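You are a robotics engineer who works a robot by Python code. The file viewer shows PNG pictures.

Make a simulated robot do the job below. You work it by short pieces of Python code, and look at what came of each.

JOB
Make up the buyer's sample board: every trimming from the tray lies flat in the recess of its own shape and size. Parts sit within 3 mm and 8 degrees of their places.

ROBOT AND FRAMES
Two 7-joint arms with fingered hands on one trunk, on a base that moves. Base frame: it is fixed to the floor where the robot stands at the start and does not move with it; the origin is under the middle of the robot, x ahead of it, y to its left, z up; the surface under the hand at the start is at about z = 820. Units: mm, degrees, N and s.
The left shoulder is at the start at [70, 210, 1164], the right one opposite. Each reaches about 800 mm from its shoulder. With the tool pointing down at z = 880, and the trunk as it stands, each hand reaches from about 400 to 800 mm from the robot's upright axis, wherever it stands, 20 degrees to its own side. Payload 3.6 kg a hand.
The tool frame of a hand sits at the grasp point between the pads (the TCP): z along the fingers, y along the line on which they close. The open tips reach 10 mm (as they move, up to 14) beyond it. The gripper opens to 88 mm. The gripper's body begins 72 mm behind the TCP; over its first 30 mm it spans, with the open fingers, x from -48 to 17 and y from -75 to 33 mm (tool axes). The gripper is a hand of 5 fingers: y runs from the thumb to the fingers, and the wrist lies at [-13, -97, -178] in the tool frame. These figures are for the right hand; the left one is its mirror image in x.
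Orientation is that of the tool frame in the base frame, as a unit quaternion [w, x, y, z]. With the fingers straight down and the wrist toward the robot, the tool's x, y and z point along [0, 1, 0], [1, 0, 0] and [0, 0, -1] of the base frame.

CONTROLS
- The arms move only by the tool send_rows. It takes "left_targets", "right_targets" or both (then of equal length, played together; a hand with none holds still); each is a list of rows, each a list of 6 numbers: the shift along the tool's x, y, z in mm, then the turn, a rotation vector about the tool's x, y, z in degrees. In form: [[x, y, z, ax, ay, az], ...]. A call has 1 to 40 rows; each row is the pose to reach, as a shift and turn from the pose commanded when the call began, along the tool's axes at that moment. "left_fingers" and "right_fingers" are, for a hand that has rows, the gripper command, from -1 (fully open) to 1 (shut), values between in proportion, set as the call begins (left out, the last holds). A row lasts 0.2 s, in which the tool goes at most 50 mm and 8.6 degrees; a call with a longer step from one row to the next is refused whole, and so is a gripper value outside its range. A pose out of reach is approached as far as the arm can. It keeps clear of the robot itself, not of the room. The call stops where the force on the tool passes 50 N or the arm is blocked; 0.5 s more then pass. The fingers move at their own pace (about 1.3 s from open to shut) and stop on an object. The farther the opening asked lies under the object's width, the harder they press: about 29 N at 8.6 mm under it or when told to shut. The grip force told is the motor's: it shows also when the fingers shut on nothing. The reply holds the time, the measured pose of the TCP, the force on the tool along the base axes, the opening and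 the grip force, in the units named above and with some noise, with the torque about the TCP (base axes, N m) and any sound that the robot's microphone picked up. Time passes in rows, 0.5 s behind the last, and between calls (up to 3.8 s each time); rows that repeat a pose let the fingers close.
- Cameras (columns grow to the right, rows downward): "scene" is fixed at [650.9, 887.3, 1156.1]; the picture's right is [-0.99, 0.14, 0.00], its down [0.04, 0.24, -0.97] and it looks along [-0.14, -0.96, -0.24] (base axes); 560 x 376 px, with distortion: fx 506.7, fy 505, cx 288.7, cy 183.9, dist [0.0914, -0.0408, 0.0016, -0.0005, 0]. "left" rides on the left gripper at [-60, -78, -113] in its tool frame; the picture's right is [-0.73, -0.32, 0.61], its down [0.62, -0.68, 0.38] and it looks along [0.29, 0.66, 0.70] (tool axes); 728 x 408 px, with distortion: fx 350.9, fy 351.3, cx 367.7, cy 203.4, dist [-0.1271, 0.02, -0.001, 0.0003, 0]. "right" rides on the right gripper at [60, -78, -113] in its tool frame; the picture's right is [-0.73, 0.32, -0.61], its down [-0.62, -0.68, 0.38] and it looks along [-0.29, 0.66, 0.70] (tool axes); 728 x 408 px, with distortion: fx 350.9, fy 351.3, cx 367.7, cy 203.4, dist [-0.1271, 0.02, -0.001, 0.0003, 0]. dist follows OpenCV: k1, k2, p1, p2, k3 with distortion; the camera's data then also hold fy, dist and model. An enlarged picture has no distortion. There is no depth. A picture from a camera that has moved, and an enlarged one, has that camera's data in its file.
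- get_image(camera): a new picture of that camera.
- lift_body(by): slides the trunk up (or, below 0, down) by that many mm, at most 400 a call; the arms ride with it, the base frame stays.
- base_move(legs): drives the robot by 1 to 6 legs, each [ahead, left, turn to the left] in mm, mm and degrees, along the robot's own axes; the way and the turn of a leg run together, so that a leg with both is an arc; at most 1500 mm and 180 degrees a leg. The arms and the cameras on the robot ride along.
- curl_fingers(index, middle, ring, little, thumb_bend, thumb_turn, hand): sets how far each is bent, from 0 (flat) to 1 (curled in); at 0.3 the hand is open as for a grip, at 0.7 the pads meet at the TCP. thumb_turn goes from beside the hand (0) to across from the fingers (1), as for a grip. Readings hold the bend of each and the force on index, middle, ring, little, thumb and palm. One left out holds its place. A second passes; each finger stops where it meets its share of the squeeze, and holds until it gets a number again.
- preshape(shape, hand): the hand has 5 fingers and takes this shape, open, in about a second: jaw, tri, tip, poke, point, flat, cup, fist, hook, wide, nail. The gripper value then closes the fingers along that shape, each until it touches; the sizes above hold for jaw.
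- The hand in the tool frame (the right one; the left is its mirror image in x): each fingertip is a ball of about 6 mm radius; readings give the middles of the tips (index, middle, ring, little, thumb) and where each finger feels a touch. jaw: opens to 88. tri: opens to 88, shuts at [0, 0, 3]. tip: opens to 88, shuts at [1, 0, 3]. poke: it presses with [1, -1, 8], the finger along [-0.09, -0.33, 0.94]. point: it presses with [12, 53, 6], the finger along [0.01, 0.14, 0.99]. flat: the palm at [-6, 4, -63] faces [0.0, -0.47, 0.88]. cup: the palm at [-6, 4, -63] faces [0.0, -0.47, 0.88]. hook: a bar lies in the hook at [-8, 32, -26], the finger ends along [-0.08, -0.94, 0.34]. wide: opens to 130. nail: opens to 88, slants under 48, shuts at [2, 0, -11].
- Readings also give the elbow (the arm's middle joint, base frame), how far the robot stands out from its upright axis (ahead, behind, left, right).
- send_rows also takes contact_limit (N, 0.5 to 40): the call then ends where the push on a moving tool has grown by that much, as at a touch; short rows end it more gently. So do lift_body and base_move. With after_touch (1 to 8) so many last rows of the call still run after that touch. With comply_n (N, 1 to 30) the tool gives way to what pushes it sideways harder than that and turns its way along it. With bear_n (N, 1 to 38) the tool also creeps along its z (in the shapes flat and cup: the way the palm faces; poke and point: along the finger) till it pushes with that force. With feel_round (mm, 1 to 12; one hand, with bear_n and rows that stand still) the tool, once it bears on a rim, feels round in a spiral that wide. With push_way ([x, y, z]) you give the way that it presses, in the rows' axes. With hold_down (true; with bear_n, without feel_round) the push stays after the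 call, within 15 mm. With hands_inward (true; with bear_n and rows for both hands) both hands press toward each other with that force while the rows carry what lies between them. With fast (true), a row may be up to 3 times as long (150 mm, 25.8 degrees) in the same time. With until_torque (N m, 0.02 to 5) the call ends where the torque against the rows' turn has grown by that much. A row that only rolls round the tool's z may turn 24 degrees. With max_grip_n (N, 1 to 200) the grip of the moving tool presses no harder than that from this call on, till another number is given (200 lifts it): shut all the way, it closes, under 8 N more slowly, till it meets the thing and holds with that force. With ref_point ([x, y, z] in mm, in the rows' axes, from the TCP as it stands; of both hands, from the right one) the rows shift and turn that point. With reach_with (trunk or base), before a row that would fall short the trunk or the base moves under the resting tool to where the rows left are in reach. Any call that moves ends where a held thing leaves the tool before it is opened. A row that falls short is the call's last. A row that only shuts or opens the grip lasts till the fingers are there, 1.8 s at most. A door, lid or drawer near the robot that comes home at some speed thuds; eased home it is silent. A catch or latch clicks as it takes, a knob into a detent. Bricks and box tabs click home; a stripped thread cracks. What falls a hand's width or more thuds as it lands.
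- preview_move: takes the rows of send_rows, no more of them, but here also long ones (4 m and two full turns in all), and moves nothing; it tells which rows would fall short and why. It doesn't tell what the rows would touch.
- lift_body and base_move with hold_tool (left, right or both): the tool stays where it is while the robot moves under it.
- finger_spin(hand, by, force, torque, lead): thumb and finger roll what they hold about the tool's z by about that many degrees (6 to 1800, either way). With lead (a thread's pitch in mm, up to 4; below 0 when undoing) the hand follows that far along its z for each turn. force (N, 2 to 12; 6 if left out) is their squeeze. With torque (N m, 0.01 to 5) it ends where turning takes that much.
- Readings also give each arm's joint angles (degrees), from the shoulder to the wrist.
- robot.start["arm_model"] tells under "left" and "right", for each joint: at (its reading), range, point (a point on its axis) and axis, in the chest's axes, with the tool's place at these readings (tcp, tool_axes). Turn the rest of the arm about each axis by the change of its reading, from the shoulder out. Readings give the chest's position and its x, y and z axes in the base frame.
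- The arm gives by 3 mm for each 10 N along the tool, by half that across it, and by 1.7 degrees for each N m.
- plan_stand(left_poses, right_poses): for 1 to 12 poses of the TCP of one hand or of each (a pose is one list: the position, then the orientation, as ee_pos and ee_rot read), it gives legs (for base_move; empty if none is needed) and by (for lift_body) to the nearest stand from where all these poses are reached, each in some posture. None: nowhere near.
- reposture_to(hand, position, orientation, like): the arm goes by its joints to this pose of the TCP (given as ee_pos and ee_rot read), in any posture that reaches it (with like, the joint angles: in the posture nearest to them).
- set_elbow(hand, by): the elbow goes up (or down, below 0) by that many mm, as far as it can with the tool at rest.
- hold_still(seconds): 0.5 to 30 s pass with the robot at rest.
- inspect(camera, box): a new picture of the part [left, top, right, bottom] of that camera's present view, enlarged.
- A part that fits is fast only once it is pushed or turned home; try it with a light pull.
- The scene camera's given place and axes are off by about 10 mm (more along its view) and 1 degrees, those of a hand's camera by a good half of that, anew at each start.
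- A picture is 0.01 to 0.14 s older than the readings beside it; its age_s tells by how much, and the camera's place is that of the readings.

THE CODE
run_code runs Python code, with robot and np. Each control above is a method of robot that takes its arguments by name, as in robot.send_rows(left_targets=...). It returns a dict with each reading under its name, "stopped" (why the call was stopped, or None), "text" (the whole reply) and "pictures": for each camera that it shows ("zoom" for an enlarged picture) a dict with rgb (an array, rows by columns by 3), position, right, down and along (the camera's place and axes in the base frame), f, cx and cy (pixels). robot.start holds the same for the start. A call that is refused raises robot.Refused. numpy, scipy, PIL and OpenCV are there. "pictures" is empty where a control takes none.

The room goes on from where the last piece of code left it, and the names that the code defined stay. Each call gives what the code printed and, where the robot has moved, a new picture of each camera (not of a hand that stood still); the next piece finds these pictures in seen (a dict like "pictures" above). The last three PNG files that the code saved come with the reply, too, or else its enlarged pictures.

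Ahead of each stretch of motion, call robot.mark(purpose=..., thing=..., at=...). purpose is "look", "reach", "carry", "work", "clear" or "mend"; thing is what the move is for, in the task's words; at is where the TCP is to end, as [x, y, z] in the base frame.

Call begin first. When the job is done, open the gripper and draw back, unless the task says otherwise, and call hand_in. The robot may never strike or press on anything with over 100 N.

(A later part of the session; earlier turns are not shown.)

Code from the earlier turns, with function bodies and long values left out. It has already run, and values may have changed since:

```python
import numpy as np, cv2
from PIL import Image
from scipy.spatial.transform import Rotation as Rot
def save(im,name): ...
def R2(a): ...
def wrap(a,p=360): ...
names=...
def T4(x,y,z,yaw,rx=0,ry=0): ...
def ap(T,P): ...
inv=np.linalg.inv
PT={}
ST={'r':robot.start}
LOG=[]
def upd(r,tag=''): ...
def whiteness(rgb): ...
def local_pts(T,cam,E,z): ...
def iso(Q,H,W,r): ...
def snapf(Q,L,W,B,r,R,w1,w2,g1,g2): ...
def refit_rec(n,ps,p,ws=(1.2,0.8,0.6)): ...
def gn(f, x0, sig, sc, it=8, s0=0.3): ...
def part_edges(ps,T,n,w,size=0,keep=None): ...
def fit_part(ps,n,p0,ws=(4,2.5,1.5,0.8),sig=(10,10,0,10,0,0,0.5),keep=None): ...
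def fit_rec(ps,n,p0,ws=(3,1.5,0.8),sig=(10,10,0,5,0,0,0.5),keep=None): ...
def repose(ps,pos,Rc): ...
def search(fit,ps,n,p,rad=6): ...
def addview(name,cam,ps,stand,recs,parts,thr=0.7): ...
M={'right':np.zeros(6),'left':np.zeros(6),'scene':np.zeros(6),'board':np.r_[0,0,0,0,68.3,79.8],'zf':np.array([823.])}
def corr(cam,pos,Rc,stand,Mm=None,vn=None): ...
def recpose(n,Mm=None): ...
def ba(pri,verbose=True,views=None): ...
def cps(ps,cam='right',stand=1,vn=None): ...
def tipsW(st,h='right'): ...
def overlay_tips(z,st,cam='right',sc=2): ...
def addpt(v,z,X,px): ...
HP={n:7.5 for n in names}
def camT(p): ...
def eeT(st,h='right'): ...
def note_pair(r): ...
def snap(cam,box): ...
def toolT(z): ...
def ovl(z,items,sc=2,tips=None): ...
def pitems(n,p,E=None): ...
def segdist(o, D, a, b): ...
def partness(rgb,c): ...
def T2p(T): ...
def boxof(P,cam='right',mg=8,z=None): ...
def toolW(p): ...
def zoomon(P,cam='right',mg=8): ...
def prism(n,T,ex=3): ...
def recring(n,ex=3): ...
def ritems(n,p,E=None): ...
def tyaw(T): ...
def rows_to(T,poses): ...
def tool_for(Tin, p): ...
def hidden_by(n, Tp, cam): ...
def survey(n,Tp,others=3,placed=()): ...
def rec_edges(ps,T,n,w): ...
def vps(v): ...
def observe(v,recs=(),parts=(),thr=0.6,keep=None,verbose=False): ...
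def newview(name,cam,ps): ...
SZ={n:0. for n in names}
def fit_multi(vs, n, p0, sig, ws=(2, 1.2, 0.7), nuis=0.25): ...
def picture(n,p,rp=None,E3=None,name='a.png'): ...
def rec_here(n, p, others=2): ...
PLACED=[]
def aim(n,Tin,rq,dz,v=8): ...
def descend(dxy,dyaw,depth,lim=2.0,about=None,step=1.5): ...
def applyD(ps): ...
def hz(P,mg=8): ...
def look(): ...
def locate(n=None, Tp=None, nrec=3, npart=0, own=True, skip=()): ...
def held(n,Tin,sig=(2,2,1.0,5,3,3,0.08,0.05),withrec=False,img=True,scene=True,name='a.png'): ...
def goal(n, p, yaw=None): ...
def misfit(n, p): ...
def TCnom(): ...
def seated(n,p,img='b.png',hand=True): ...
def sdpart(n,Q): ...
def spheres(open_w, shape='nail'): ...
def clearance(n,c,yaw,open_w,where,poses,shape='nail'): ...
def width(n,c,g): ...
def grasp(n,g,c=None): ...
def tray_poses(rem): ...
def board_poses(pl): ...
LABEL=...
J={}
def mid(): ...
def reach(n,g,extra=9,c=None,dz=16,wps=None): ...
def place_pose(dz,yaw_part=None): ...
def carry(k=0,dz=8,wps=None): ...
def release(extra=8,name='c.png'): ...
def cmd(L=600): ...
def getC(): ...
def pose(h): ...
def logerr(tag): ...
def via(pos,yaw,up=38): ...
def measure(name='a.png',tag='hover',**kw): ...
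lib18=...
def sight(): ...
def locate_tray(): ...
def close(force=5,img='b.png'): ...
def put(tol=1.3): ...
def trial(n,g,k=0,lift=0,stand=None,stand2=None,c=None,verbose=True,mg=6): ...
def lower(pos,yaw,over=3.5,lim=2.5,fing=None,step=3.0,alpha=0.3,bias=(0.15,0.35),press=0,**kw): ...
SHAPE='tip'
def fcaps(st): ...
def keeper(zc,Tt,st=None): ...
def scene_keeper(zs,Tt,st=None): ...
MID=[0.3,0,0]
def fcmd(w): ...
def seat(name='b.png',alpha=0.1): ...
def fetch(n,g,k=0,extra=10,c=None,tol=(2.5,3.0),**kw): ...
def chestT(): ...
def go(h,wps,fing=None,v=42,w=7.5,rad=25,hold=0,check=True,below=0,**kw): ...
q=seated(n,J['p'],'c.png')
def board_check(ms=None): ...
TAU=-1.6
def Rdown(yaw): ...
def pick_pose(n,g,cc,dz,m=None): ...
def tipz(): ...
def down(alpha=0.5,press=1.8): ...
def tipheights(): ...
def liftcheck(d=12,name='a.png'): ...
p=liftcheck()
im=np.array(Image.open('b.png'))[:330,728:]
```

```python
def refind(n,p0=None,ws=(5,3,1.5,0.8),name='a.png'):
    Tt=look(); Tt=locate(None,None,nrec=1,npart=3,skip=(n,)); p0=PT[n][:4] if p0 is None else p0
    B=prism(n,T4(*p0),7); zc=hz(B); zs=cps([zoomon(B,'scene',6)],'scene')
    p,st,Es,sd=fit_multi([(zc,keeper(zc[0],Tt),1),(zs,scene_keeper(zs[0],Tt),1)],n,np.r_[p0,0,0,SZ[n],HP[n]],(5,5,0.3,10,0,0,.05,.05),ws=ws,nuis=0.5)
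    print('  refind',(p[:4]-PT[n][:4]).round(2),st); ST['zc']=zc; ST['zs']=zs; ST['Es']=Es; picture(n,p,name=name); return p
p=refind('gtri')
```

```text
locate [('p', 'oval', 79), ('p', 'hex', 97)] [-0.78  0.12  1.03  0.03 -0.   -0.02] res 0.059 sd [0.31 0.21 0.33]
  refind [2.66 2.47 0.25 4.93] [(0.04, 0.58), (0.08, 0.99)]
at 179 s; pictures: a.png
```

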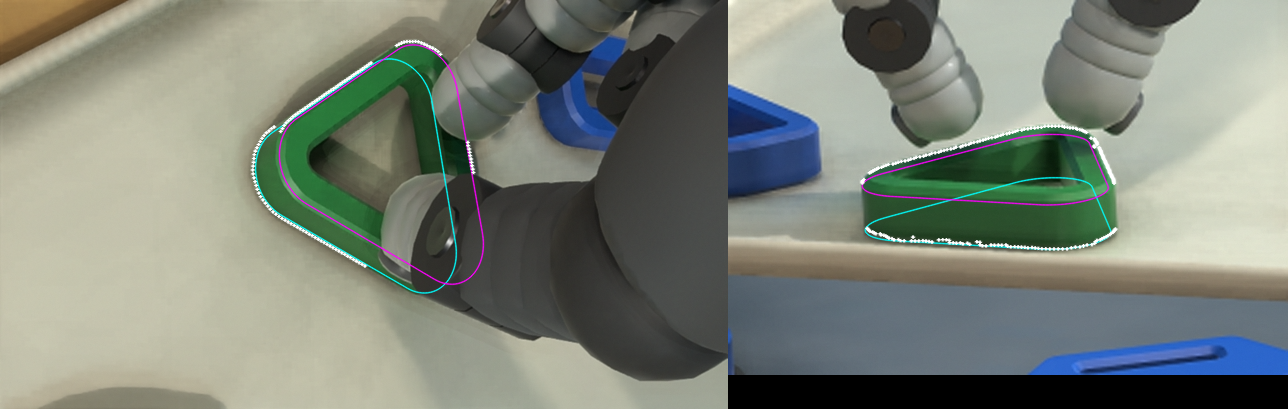

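```python
PT['gtri'][:4]=p[:4]; PT['gtri'][2]=824.0
n='gtri'; w,cc=grasp(n,0); pos,yaw=pick_pose(n,0,cc,26)
robot.mark(purpose='mend',thing=LABEL[n]+', to grip it anew',at=(pos-[0,0,26]).round().tolist())
TAU=-0.8
go('right',[(pos,yaw)],v=12,fing=fcmd(40))
r=upd(robot.preshape(shape='tri',hand='right'),'preshape'); print(r['right_fingertips'],r['right_grip_width'])
SHAPE='tri'; J.clear(); J.update(n=n,g=0,w=w,cc=cc,open=w+8,set=True)
pos,yaw=pick_pose(n,0,cc,13)
go('right',[(pos,yaw)],fing=fcmd(w+9),v=6,hold=0); print(ST['r']['right_fingertips'])
look()
save(overlay_tips(robot.inspect(camera='scene',box=[125,175,190,222])['pictures']['zoom'],ST['r'],'scene'),'b.png')
save(overlay_tips(robot.inspect(camera='right',box=[280,180,460,400])['pictures']['zoom'],ST['r']),'a.png')
```

```text
t=180.5 right pos [ 774.1 -222.1  859.8] yaw 10.86 z-axis [0.0134 0.0028] F [0.1, 0.2, -0.2] w 38.7 gf 0.0 q [55.8, 83.5, -82.7, 45.6, 139.2, -40.7, -54.7] stop None
[[7.5, 48.5, 2.2], [-8.6, 45.5, 3.6], [-21.1, -6.0, -47.3], [-30.3, -8.1, -52.3], [-0.1, -48.0, 1.3]] 79.6
t=183.2 right pos [ 773.8 -222.   846.8] yaw 10.88 z-axis [0.0133 0.0024] F [0.4, -0.6, -0.2] w 40.6 gf 0.1 q [53.8, 82.0, -82.5, 43.9, 141.9, -39.9, -56.9] stop None
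[[6.6, 26.0, 3.8], [-6.8, 26.0, 2.2], [-20.8, -6.1, -45.5], [-30.3, -8.1, -52.3], [0.1, -26.2, 1.6]]
at 183 s; pictures: scene, right, b.png, a.png
```

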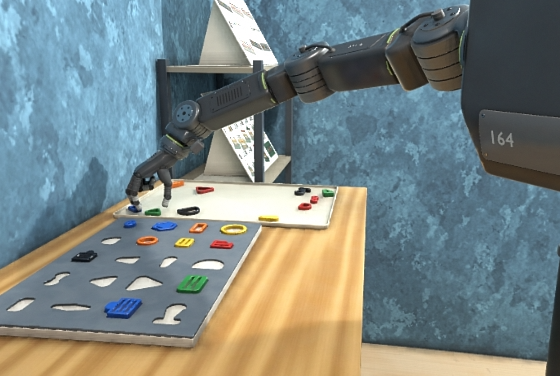

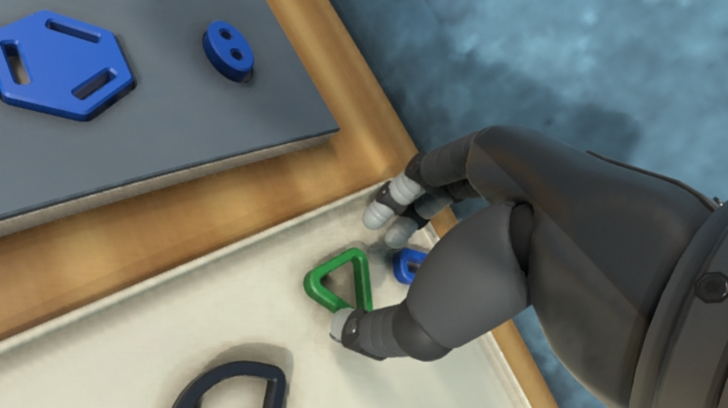

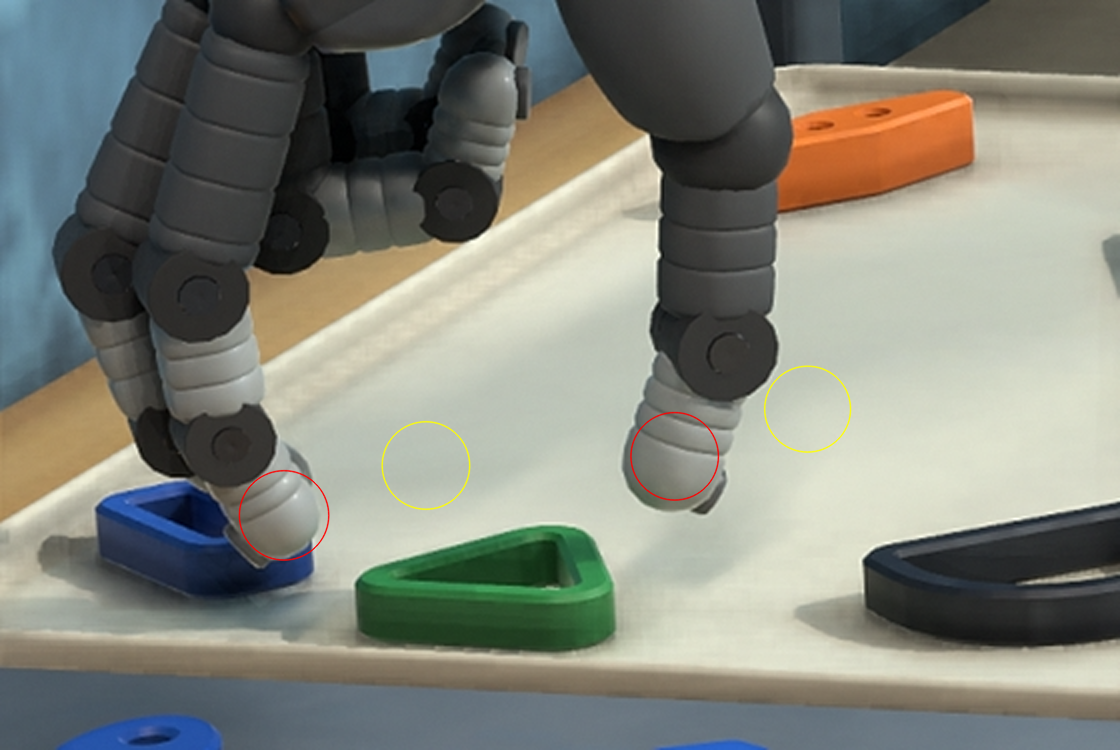

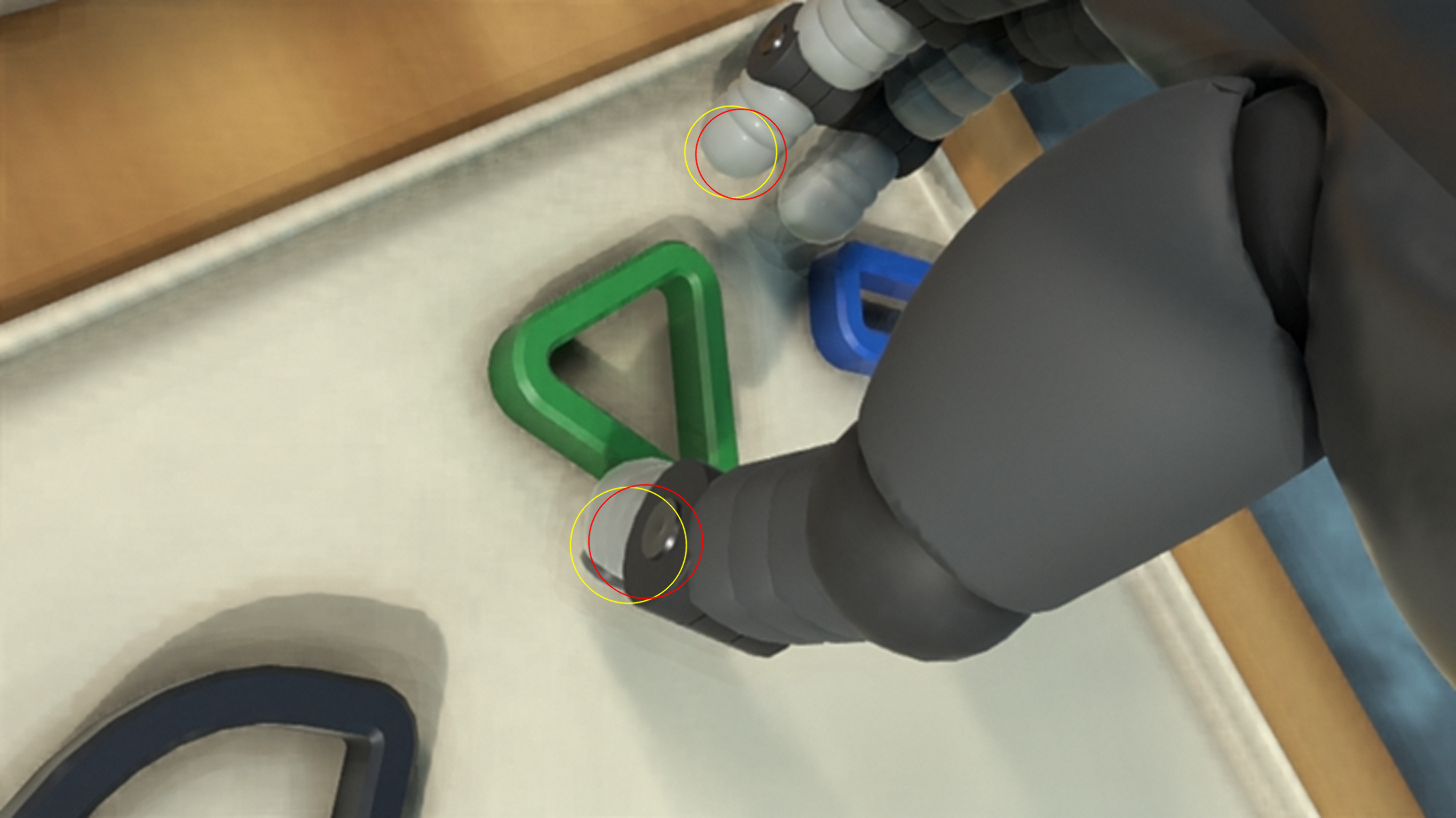

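```python
_sph=spheres
def spheres(open_w,shape='nail'):
    if shape!='tri': return _sph(open_w,shape)
    t=open_w/2+5.8; L=((0,6.3,6.6),(3,13,7),(8,21,8))
    return np.array([(0,-(t+o),h,r) for o,h,r in L]+[(x,t+o,h,r) for x in (-6.8,6.8) for o,h,r in L])
def mid():
    tp=np.array(ST['r']['right_fingertips']); return ((tp[0]+tp[1])/2+tp[4])/2 if SHAPE=='tri' else (tp[0]+tp[4])/2
_fc=fcaps
def fcaps(st):
    c=_fc(st)
    if SHAPE=='tri': I=np.array(st['right_fingertips'][1]); c+=[(I,I+[0,9,-13],7.6),(I+[0,9,-13],I+[0,17,-35],8.5)]
    return c
MID=[0,0,0]; J['cc']=cc-[0.5,0]
print(clearance(n,PT[n][:2]+R2(PT[n][3])@J['cc'],PT[n][3],41,'tray',tray_poses([m for m in names if m not in PLACED]),'tri'))
sight(); gp=down(press=2.0); print(ST['r'].get('right_touch'),ST['r']['right_fingertips'])
zs=robot.inspect(camera='scene',box=[128,190,178,224])['pictures']['zoom']; save(cv2.resize(zs['rgb'],None,fx=2,fy=2,interpolation=cv2.INTER_CUBIC),'b.png')
```

```text
(np.float64(4.802148490452687), 'rim')
  locate [('p', 'gtri', 169), ('p', 'oval', 79), ('p', 'hex', 127)] [-2.48 -0.2   0.8   0.08  0.05 -0.03] res 0.051 sd [0.13 0.09 0.14]
  ERR over part: seen-cmd [-0.22  0.04  0.59] read-cmd [-0.54 -0.01  0.53] yaw -0.18 axis [0.012 0.003]
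  part seen [-0.01  0.03  0.    0.18] 0.02 0.78
  to go [  0.04   0.32 -13.66] 0.37
  lower t=186.1 stop=None/11 asked [ -0.47  -0.16 -13.07] F [0.2, 0.1, 4.8] ff [0.0, 0.0, 0.0, 0.0, 4.2, 0.0] w 41.1 tips [[6.6, 26.0, 3.8], [0.1, -26.2, 1.6]]
  locate [('p', 'gtri', 167), ('p', 'oval', 74), ('p', 'hex', 69)] [-1.91 -0.01 -0.33  0.12  0.02 -0.08] res 0.059 sd [0.15 0.08 0.16]
  ERR down: seen-cmd [-0.73  0.77  2.16] read-cmd [-1.6   0.36  2.07] yaw -0.11 axis [0.0097 0.0036]
  grasp point in tool [-0.31  0.69 10.5 ] tips mid [-0.  -0.1  2.3] tip heights [7.  8.6]
[None, None, None, None, [4.0, -30.0, 9.5]] [[6.6, 26.0, 3.8], [-6.8, 26.0, 2.2], [-20.8, -6.1, -45.5], [-30.3, -8.1, -52.3], [0.1, -26.2, 1.6]]
at 186 s; pictures: scene, right, s.png, b.png
```

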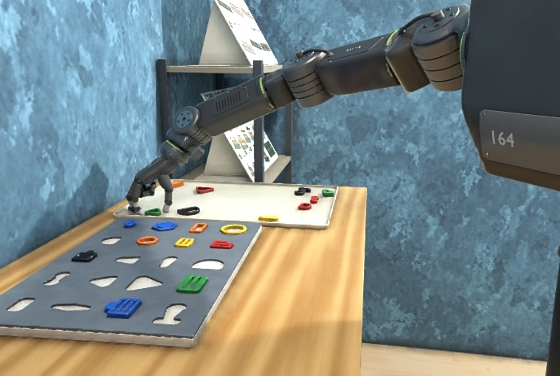

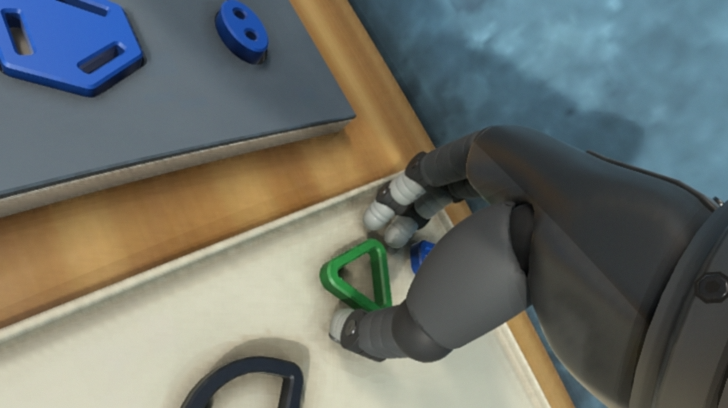

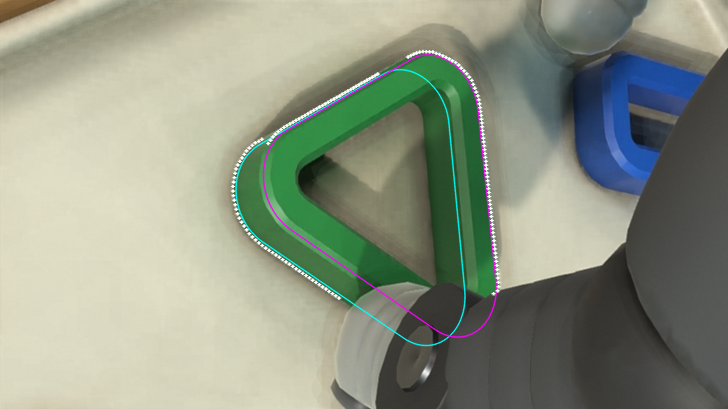

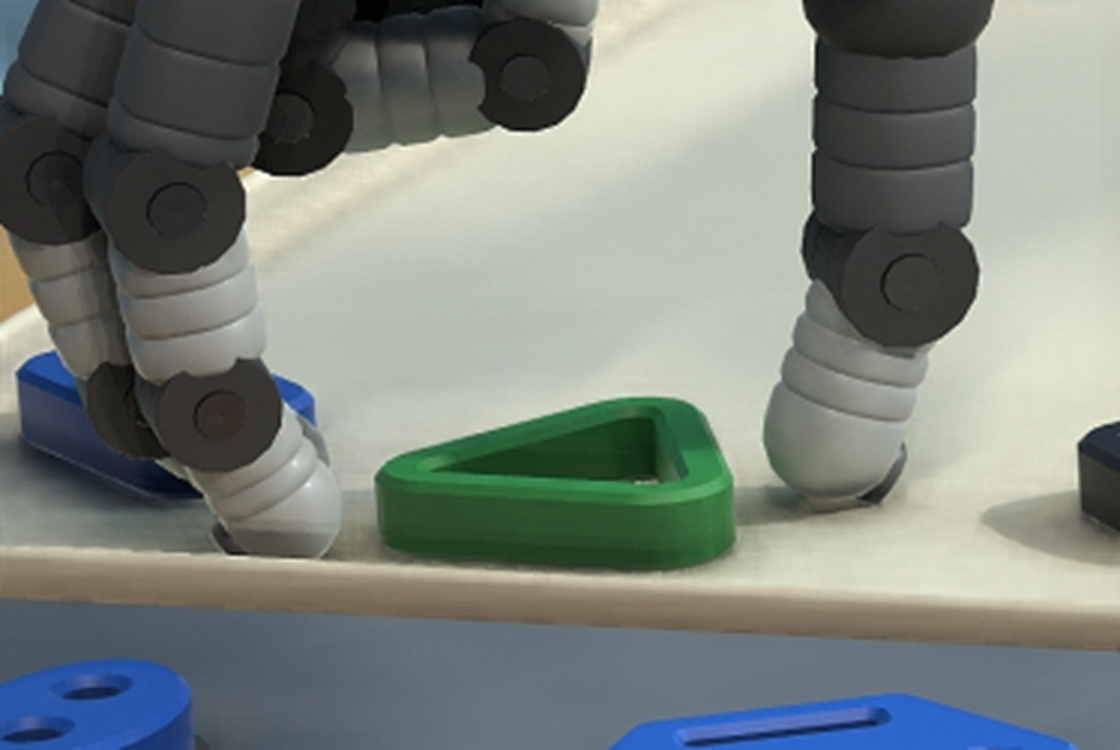

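```python
def rock(deg,about):
    r=upd(robot.send_rows(right_targets=[[0,0,0,deg,0,0]],ref_point=about),'rock')
    print(f"  rock t={r['time_s']} F {r['right_contact_force']} ff {r['right_finger forces']} {r.get('right_touch')}")
rock(1.0,[0,-28,9]); TAU=0.2
look(); locate_tray()
p=close(5); print('tips in part frame',ap(inv(J['Tin']),np.array(ST['r']['right_fingertips'])[[0,1,4]]).round(1).tolist())
zs=robot.inspect(camera='scene',box=[128,190,178,224])['pictures']['zoom']; save(cv2.resize(zs['rgb'],None,fx=2,fy=2,interpolation=cv2.INTER_CUBIC),'c.png')
```

```text
rock t=186.8 F [0.8, 1.1, 3.4] ff [1.5, 0.8, 0.0, 0.1, 1.2, 0.0] [[11.3, 27.4, 10.4], [-10.9, 24.3, 10.8], None, None, [3.7, -29.7, 10.5]]
  locate [('p', 'gtri', 169), ('p', 'oval', 66), ('p', 'hex', 68)] [-2.38  0.32 -0.48  0.11  0.05 -0.06] res 0.058 sd [0.15 0.09 0.16]
  close t=188.0 w 26.0 gf 5.2 ff [1.6, 1.8, 0.1, 0.0, 4.7, 0.0] tips [[8.1, 18.1, 2.5], [0.4, -23.0, 2.9]] touch [[6.5, 15.9, 5.1], [-7.6, 14.7, 6.9], None, None, [2.1, -22.2, 7.0]]
  held gtri moved [-2.12  0.08  0.31  0.14 -0.51  0.09] tilt [-0.5  0.1] [(0.03, 0.53), (0.06, 0.67)] sd [0.15 0.1  0.2  0.37] in tool [ 0.53 -0.31 10.36]
tips in part frame [[18.4, 7.4, 8.0], [17.3, -9.6, 6.9], [-22.7, -0.1, 7.4]]
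at 188 s; pictures: scene, right, b.png, c.png
```

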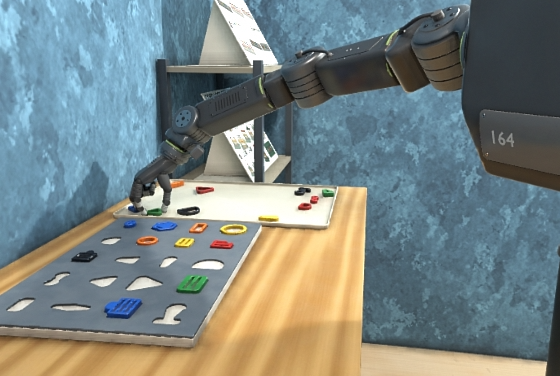

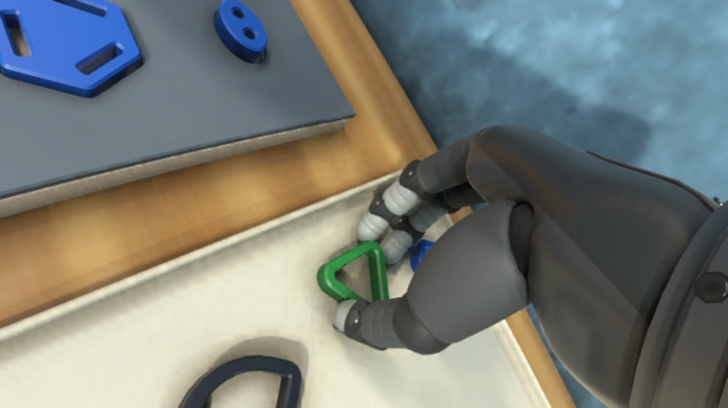

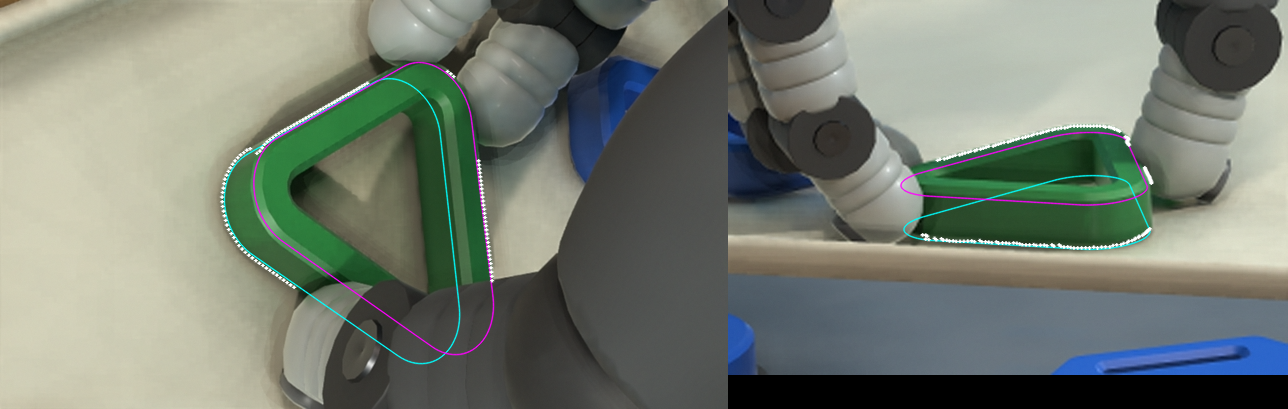

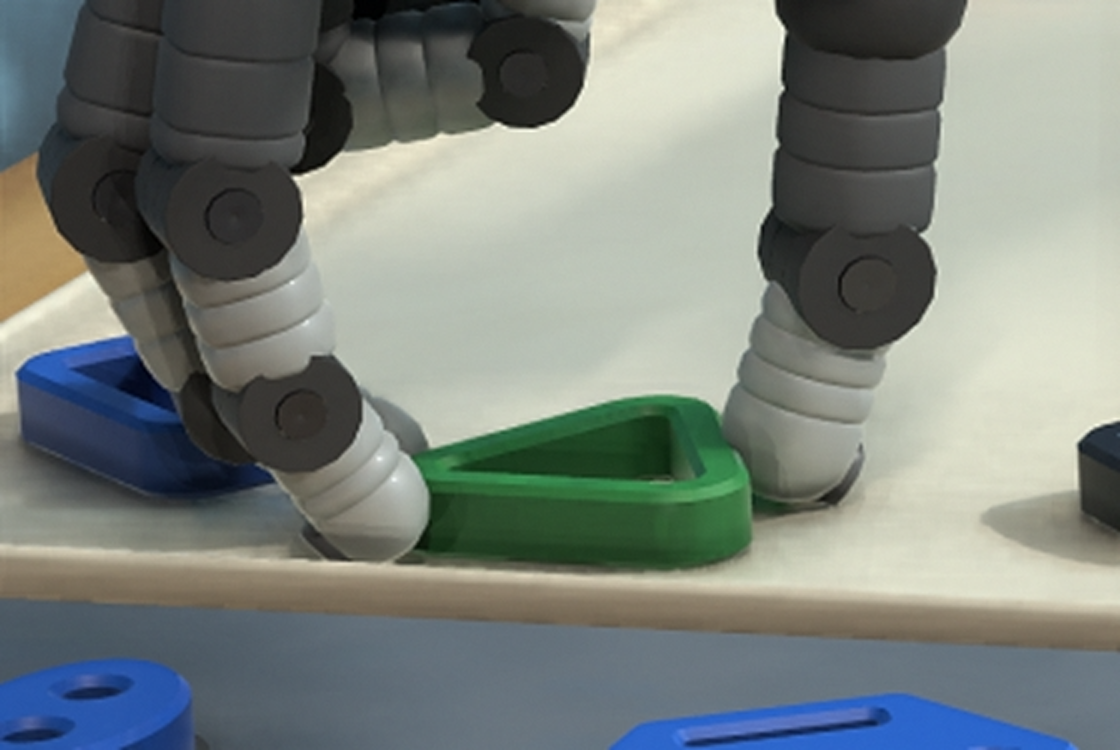

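```python
def tipz(): return -4.7 if SHAPE=='nail' else 10.2
p=liftcheck()
if np.hypot(*p[4:6])<3 and not ST['r']['stopped']:
    carry(0); print(tipheights(),ST['r'].get('right_touch'))
    if np.hypot(*J['p'][4:6])<7: put()
```

```text
lift t=189.0 stop None w 26.0 ff [2.6, 2.6, 0.1, 0.0, 5.0, 0.0] tips [[7.2, 18.1, 2.5], [0.5, -20.7, 2.1]] touch [[5.2, 14.7, 3.4], [-4.8, 13.8, 3.9], None, None, [-0.1, -16.9, 2.1]]
  held moved [ 0.83  0.19  0.31 -0.54  1.36  0.82] tilt [0.8 1.1] [(0.03, 0.5), (0.05, 0.66)] sd [0.27 0.13 0.35 0.4  0.22 0.26]
t=192.7 right pos [810.9 142.3 856.2] yaw -17.09 z-axis [-0.0032  0.0013] F [0.3, 0.0, -0.1] w 26.3 gf 5.2 q [64.3, 63.1, -80.0, 98.0, 39.9, -68.5, 79.9] stop None
  locate [('r', 'toggle', 141), ('r', 'bloop', 185), ('r', 'dumb', 114), ('r', 'gtri', 52)] [-0.64  0.92  0.15 -0.1   0.07  0.02] res 0.021 sd [0.09 0.06 0.15]
  ERR hover: seen-cmd [-0.01  1.72  1.16] read-cmd [ 1.1   1.55 -0.4 ] yaw 0.22 axis [-0.0072  0.0012]
  held gtri moved [-0.39  0.26  0.09  0.83 -2.47 -1.98] tilt [-1.9 -0.6] [(0.04, 0.51), (0.04, 0.74)] sd [0.15 0.2  0.29 0.37] in tool [0.68 0.09 9.96]
  part-rec [-0.66  1.89  9.09] 1.07 worst 1.98
[[18.2, 6.1, 7.3], [-21.2, -0.8, 8.4]] [[4.9, 14.9, 3.0], [-5.5, 12.3, 2.8], None, None, [0.6, -17.5, 2.7]]
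  lower t=194.8 stop=stopped in row 8 (/8 asked [ 0.45 -0.89 -7.93] F [-0.3, 0.8, 1.4] ff [4.4, 2.7, 0.0, 0.0, 5.0, 0.1] w 26.3 tips [[6.6, 16.9, 2.5], [0.0, -21.3, 1.9]]
  locate [('r', 'toggle', 142), ('r', 'bloop', 185), ('r', 'dumb', 118), ('r', 'gtri', 31)] [-0.72 -0.42  0.8  -0.06  0.04  0.04] res 0.017 sd [0.1  0.05 0.16]
  ERR seat: seen-cmd [1.23 0.81 1.77] read-cmd [1.19 0.12 0.88] yaw 0.24 axis [-0.0079  0.0014]
  held gtri moved [-0.38 -0.11 -0.06  0.15  0.18 -0.88] tilt [-1.7 -1.4] [(0.04, 0.53), (0.02, 0.72)] sd [0.15 0.2  0.29 0.35] in tool [ 0.46 -0.24 10.03]
  part-rec [0.3  0.3  0.46] 0.15 worst 0.45
  open t=196.4 w 42.2 F [0.2, 0.2, 1.4] []
  locate [('r', 'toggle', 142), ('r', 'bloop', 185), ('r', 'gtri', 5)] [-0.8  -0.4   0.74 -0.02  0.02  0.04] res 0.019 sd [0.16 0.07 0.23]
  SEATED? gtri part-rec [ 0.11  0.31 -3.37] 0.49 tilt [-0.9 -0.2] [(0.02, 0.36), (0.02, 0.34)] sd [0.21 0.3  0.52 0.8  2.43 1.55]
  -> seated 11
at 196 s; pictures: scene, right, a.png, b.png, c.png
```

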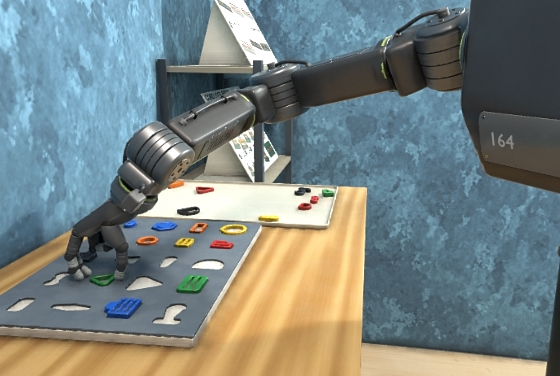

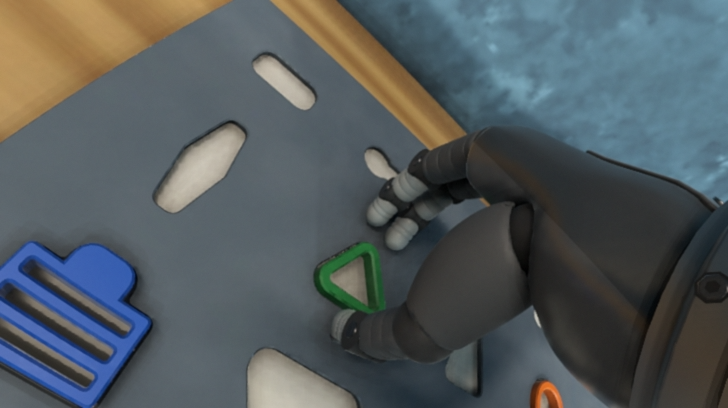

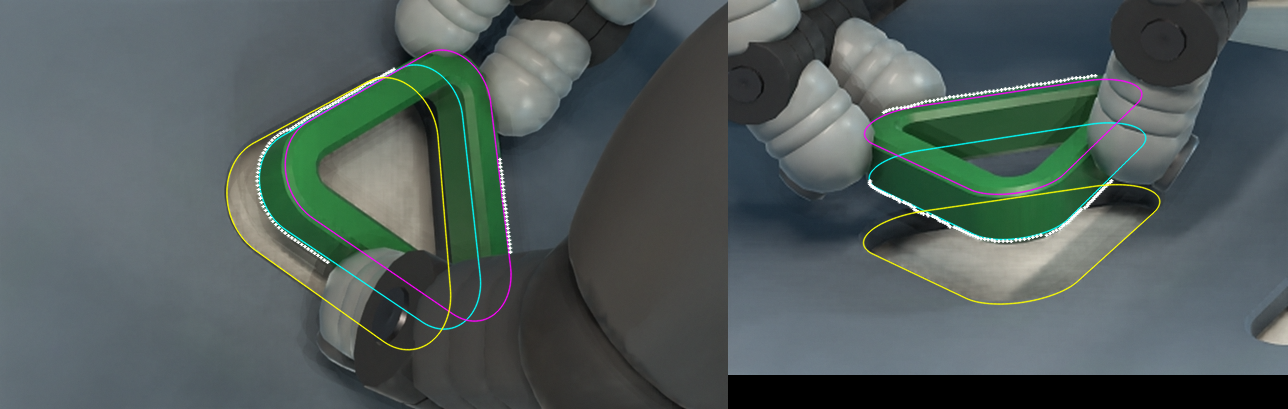

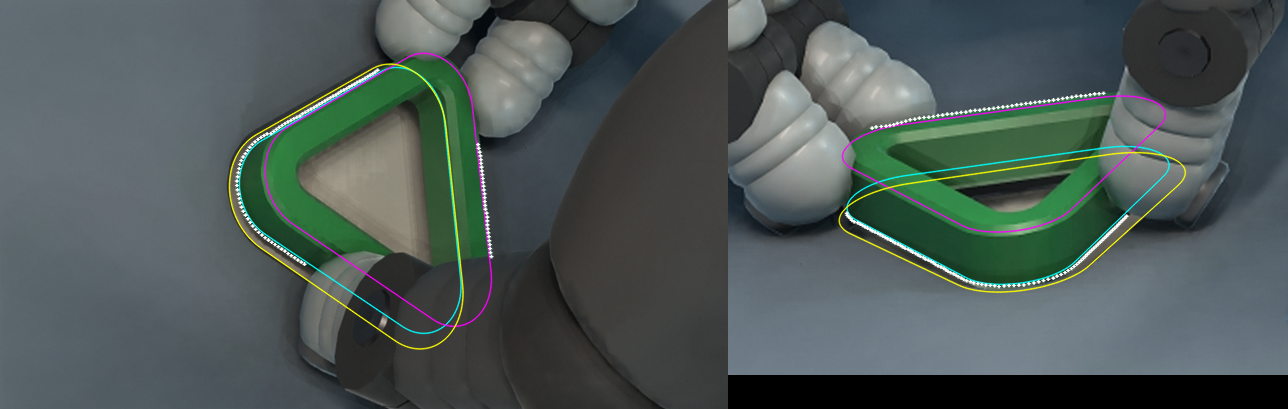

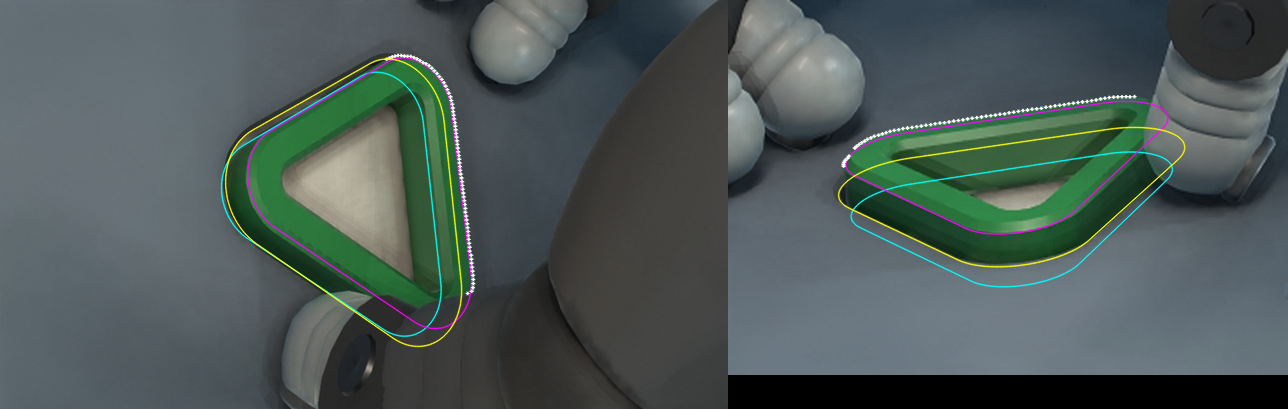

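```python
TAU=0.0
def level():
    ff=ST['r']['right_finger forces']; fi=ff[0]+ff[1]; th=ff[4]; y=ST['r']['right_grip_width']/2+8
    global TAU
    if fi<0.4 and th>1: rock(1.0,[0,-y,9]); TAU+=1.0
    elif th<0.4 and fi>1: rock(-1.0,[0,y,9]); TAU-=1.0
    else: return
    look(); locate_tray()
def fetch(n,g,k=0,extra=9,c=None,tol=(2.5,3.0),shift=0,press=2.3,check=False,force=5,**kw):
    global TAU; TAU=0.0
    reach(n,g,extra,c,**kw)
    J['cc']=J['cc']+R2(g)@[shift,0]
    q,e,fr=J['seen']
    if fr<0.25: print('STOP: part not seen well'); return False
    gp=down(press=press); d=gp-mid()
    if abs(d[0])>tol[0] or abs(d[1])>tol[1] or abs(gp[2]-tipz())>2: print('STOP: off',d); return False
    level()
    p=close(force)
    if abs(ST['r']['right_grip_width']+4.8-J['w'])>4 or np.hypot(*p[4:6])>5: print('STOP: grasp'); return False
    if check:
        p=liftcheck()
        if np.hypot(*p[4:6])>3 or ST['r']['stopped']: print('STOP: lift'); return False
    if k is not None: carry(k); print('  tips',tipheights(),ST['r'].get('right_touch'))
    return k is None or np.hypot(*J['p'][4:6])<7
for g,k in ((300,0),(300,120),(60,240),(60,0)): trial('rtri',g,k)
trial('blackD',90); trial('snap',90); trial('snap',90,lift=-50); trial('snap',270)
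```

```text
rtri 300 0 pick -37 place -60 lift 0   False  row 5 (row 5: joint 3, 6 at its end (1 is at the shoulder); short by 239.0 mm and 10.0 degrees; another posture of the arm reaches the last pose; with reach_with the robot looks for a place from which the rows are in reach)
rtri 300 120 pick -37 place 60 lift 0   True 
rtri 60 240 pick 83 place -60 lift 0   False  row 3, 4, 5, 6, 7 (row 3: joint 6 at its end (1 is at the shoulder); short by 151.0 mm and 23.0 degrees; another posture of the arm reaches the last pose; with reach_with the robot looks for a place from which the rows are in reach
rtri 60 0 pick 83 place 60 lift 0   False  row 3, 4, 5, 6 (row 3: joint 6 at its end (1 is at the shoulder); short by 151.0 mm and 23.0 degrees; another posture of the arm reaches the last pose; with reach_with the robot looks for a place from which the rows are in reach)
blackD 90 0 pick -45 place 90 lift 0   True 
snap 90 0 pick -107 place 90 lift 0   False  row 2 (row 2: joint 6 at its end (1 is at the shoulder); short by 119.0 mm and 20.0 degrees; another posture of the arm reaches the last pose; with reach_with the robot looks for a place from which the rows are in reach)
snap 90 0 pick -107 place 90 lift -50   False  row 2, 3, 4, 5, 6, 7 (row 2: joint 3, 6 at its end (1 is at the shoulder); short by 165.0 mm and 29.0 degrees; another posture of the arm reaches the last pose; with reach_with the robot looks for a place from which the rows are in
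snap 270 0 pick 73 place -90 lift 0   False  row 2, 3, 4, 6, 7, 8 (row 2: joint 5, 6 at its end (1 is at the shoulder); short by 34.0 mm and 4.0 degrees; another posture of the arm reaches the last pose; with reach_with the robot looks for a place from which the rows are in r
at 196 s; pictures: scene
```

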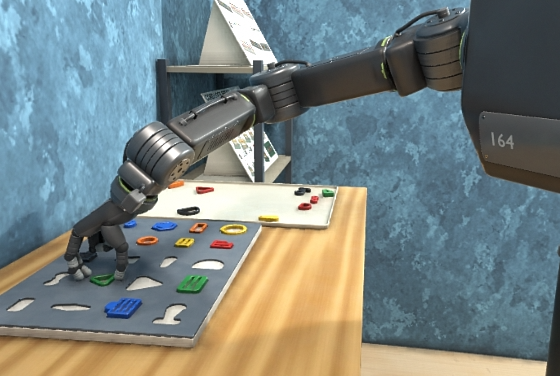

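```python
if fetch('rtri',300,k=120,extra=8,shift=-0.5,check=True): put()
```

```text
room (np.float64(32.496829844974265), 'toggle') (np.float64(21.09471331406806), 'gtri')
t=201.4 right pos [ 668.9 -402.8  850.1] yaw -54.39 z-axis [-0.0007  0.0002] F [1.2, 0.2, 0.9] w 52.2 gf 0.1 q [49.6, 86.4, -93.2, 33.4, 115.1, -29.4, 18.8] stop None
  locate [('p', 'rtri', 224), ('p', 'toggle', 204)] [-1.11  0.78 -0.48 -0.04 -0.1  -0.03] res 0.101 sd [0.08 0.18 0.23]
  ERR over part: seen-cmd [-0.06  1.63 -0.64] read-cmd [-1.08  0.97 -1.22] yaw 0.12 axis [ 0.0027 -0.0015]
  part seen [-0.04  0.02  0.    0.04] 0.03 0.77
  to go [  0.5   -1.49 -15.28] -0.05
  lower t=204.6 stop=None/12 asked [ -0.22  -0.77 -15.92] F [0.3, -0.8, 4.8] ff [0.0, 2.2, 0.1, 0.0, 2.9, 0.0] w 52.0 tips [[6.9, 31.8, 2.3], [-1.0, -32.8, 2.6]]
  locate [('p', 'rtri', 218), ('p', 'toggle', 192)] [ 0.75  0.96  0.01 -0.05 -0.11 -0.02] res 0.104 sd [0.07 0.2  0.22]
  ERR down: seen-cmd [1.22 2.31 3.31] read-cmd [0.66 0.86 2.91] yaw 0.08 axis [ 0.0051 -0.    ]
  grasp point in tool [-1.41 -0.06 10.3 ] tips mid [-0.5 -0.4  2.5] tip heights [8.1 7.6]
  close t=205.8 w 39.0 gf 4.5 ff [1.3, 1.6, 0.0, 0.0, 6.2, 0.0] tips [[6.8, 21.8, 2.6], [0.6, -28.5, 2.6]] touch [[4.6, 18.5, 2.9], [-4.6, 20.5, 3.1], None, None, [2.2, -28.2, 6.1]]
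  held rtri moved [-0.43  1.08  0.54  0.37 -0.09 -0.33] tilt [-0.1 -0.3] [(0.02, 0.56), (0.08, 0.5)] sd [0.05 0.19 0.22 0.2 ] in tool [-5.71 -8.02  9.45]
  lift t=207.0 stop None w 37.4 ff [1.8, 2.6, 0.1, 0.1, 4.4, 0.0] tips [[7.7, 21.4, 3.7], [0.1, -26.7, 2.4]] touch [[4.2, 20.1, 3.4], [-4.3, 20.7, 3.2], None, None, [-0.1, -21.9, 2.2]]
  held moved [ 0.65 -0.52 -0.21 -0.5   1.2  -0.43] tilt [ 1.1 -0.6] [(0.01, 0.55), (0.1, 0.46)] sd [0.05 0.24 0.29 0.22 0.17 0.2 ]
t=211.5 right pos [754.6 166.3 856.1] yaw 42.68 z-axis [-0.0005 -0.0002] F [0.3, -0.6, 1.3] w 36.1 gf 5.2 q [56.5, 74.9, -74.0, 103.3, 74.9, -39.3, 4.9] stop None
  locate [('r', 'snap', 272), ('p', 'gglide', 160), ('p', 'block', 132), ('r', 'rtri', 53)] [-1.28  0.29 -0.31  0.05 -0.1  -0.05] res 0.05 sd [0.09 0.08 0.18]
  ERR hover: seen-cmd [-2.62 -1.84  1.65] read-cmd [-2.78 -1.52  0.52] yaw -0.17 axis [-0.0036 -0.0026]
  held rtri moved [ 0.51 -0.16 -0.43  0.38 -0.67 -0.74] tilt [ 0.6 -1.1] [(0.03, 0.56), (0.02, 0.71)] sd [0.15 0.06 0.2  0.2 ] in tool [-5.95 -6.95 10.09]
  part-rec [-2.1  -1.34  9.36] 0.19 worst 2.56
  tips [[26.1, -17.8, 6.0], [-5.7, 20.1, 7.1]] [[3.9, 20.5, 3.6], [-5.0, 21.3, 3.4], None, None, [-0.9, -22.2, 2.9]]
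  lower t=213.4 stop=stopped in row 7 (/8 asked [-0.41 -0.89 -7.69] F [0.7, -0.3, 0.5] ff [2.4, 3.2, 0.0, 0.0, 4.1, 0.0] w 37.2 tips [[7.7, 21.4, 3.7], [0.0, -27.3, 1.3]]
  locate [('r', 'snap', 272), ('p', 'gglide', 159), ('p', 'block', 131), ('r', 'rtri', 22)] [-0.23 -0.17 -0.52  0.02 -0.07  0.02] res 0.042 sd [0.1  0.1  0.18]
  ERR seat: seen-cmd [-0.65 -1.4   0.92] read-cmd [-1.9  -0.33  0.3 ] yaw -0.02 axis [-0.0031 -0.0018]
  held rtri moved [-0.27  0.15  0.6   0.22 -1.38  1.76] tilt [-0.8  0.6] [(0.06, 0.55), (0.03, 0.72)] sd [0.15 0.07 0.2  0.21] in tool [-5.66 -7.05  9.49]
  part-rec [-0.68 -1.84  0.96] 0.4 worst 1.9
STOP: not centred
at 213 s; pictures: scene, right, s.png, a.png, b.png
```

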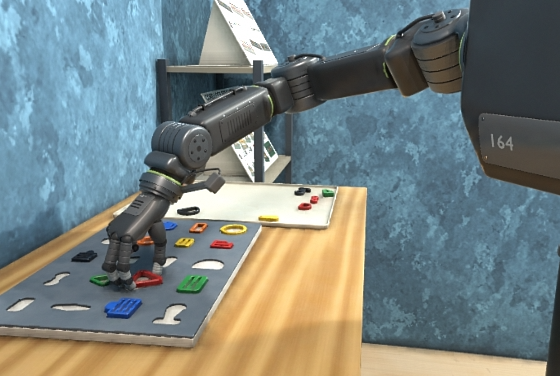

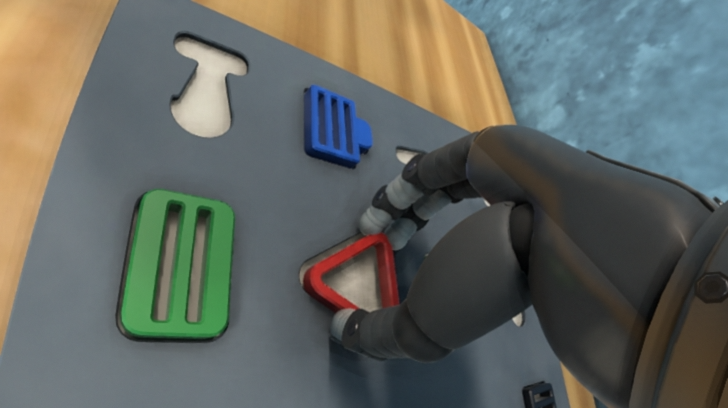

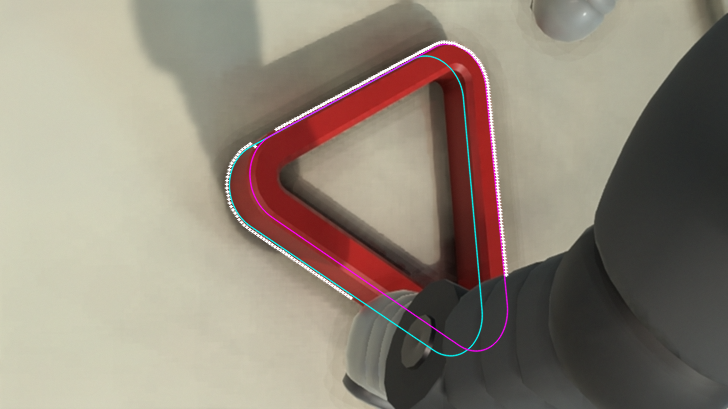

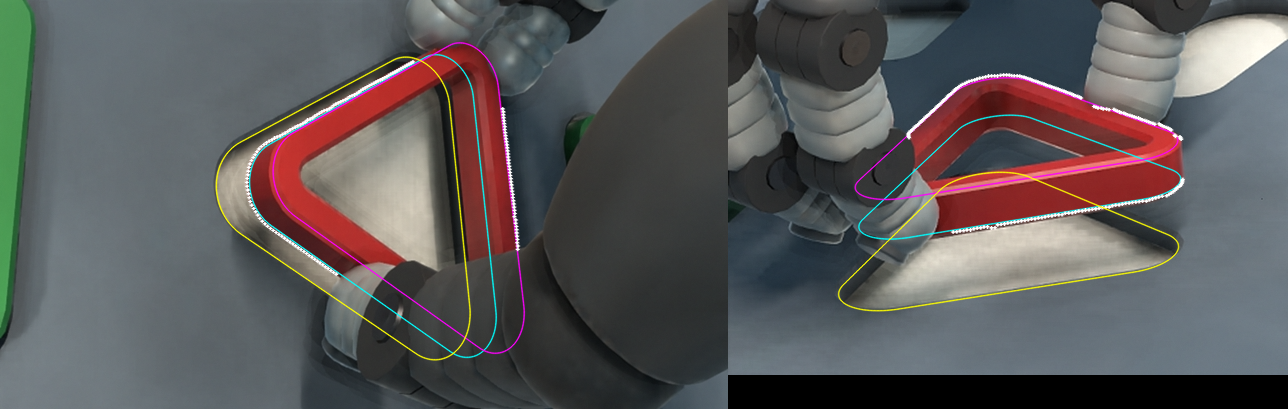

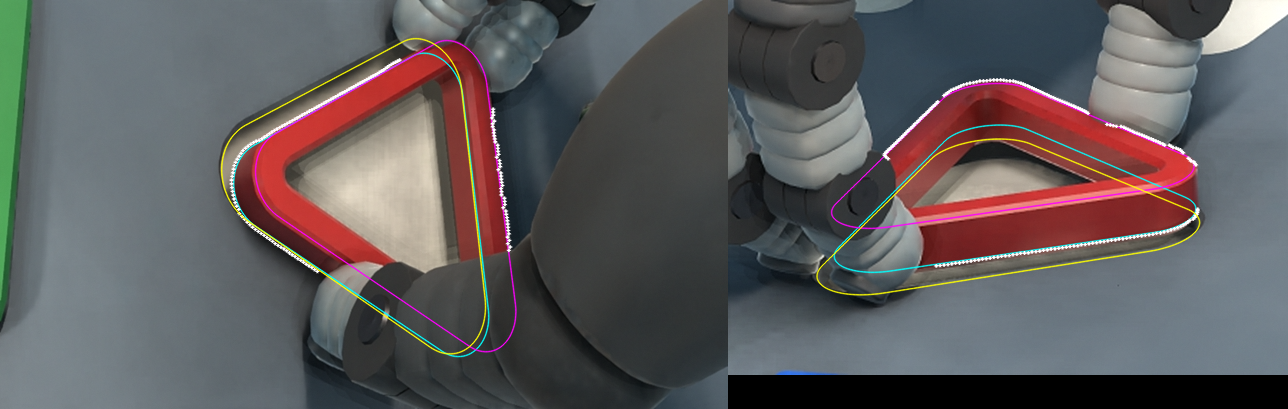

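```python
def nudge(gain=1.0,name='b.png'):
    n=J['n']; p=J['p']; rp=goal(n,p); C=getC(); d=(rp[:2]-p[:2])*gain; dy=wrap(rp[3]-p[3]); Rz=T4(0,0,0,dy)[:3,:3]
    pos=p[:3]+Rz@(C[:3,3]-p[:3])+np.r_[d,0]; R=Rz@C[:3,:3]
    poses=[(pos+[0,0,1.2],R),(pos+[0,0,0.6],R),(pos+[0,0,-0.6],R),(pos+[0,0,-1.5],R)]
    r=upd(robot.send_rows(right_targets=rows_to(C,poses),contact_limit=2.5),'nudge'); print('  nudge',d.round(2),round(dy,2),r['stopped'],r['right_contact_force'])
    return measure(name,'nudge')
def put(tol=1.25):
    p=seat()
    for k in range(2):
        if misfit(J['n'],p)<tol or misfit(J['n'],p)>3.5 or np.hypot(*p[4:6])>6: break
        p=nudge()
    if misfit(J['n'],p)<tol and p[2]-recpose(J['n'])[2]<1.8: return release()
    print('STOP: not centred'); return False
p=nudge()
if misfit(J['n'],p)<1.25: release()
```

```text
nudge [0.68 1.84] -0.4 stopped in row 4 (right hand): the force on the tool changed by as much as was asked; the commanded pose now lies on the row's line, as far along as the tool got [0.0, 0.7, 0.5]
  locate [('r', 'snap', 271), ('p', 'block', 133), ('p', 'gglide', 161), ('r', 'rtri', 16)] [-1.57 -1.02  0.63  0.05 -0.1  -0.02] res 0.041 sd [0.1  0.1  0.17]
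  ERR nudge: seen-cmd [0.21 0.11 0.35] read-cmd [-0.61 -0.78 -1.18] yaw -0.05 axis [ 0.0041 -0.0035]
  held rtri moved [ 0.17  0.15  0.33  0.37 -0.44  0.48] tilt [-1.6  1.3] [(0.08, 0.49), (0.05, 0.71)] sd [0.16 0.08 0.2  0.22] in tool [-5.67 -6.83  9.16]
  part-rec [1.06 1.56 1.19] 0.29 worst 1.89
at 215 s; pictures: scene, right, b.png
```

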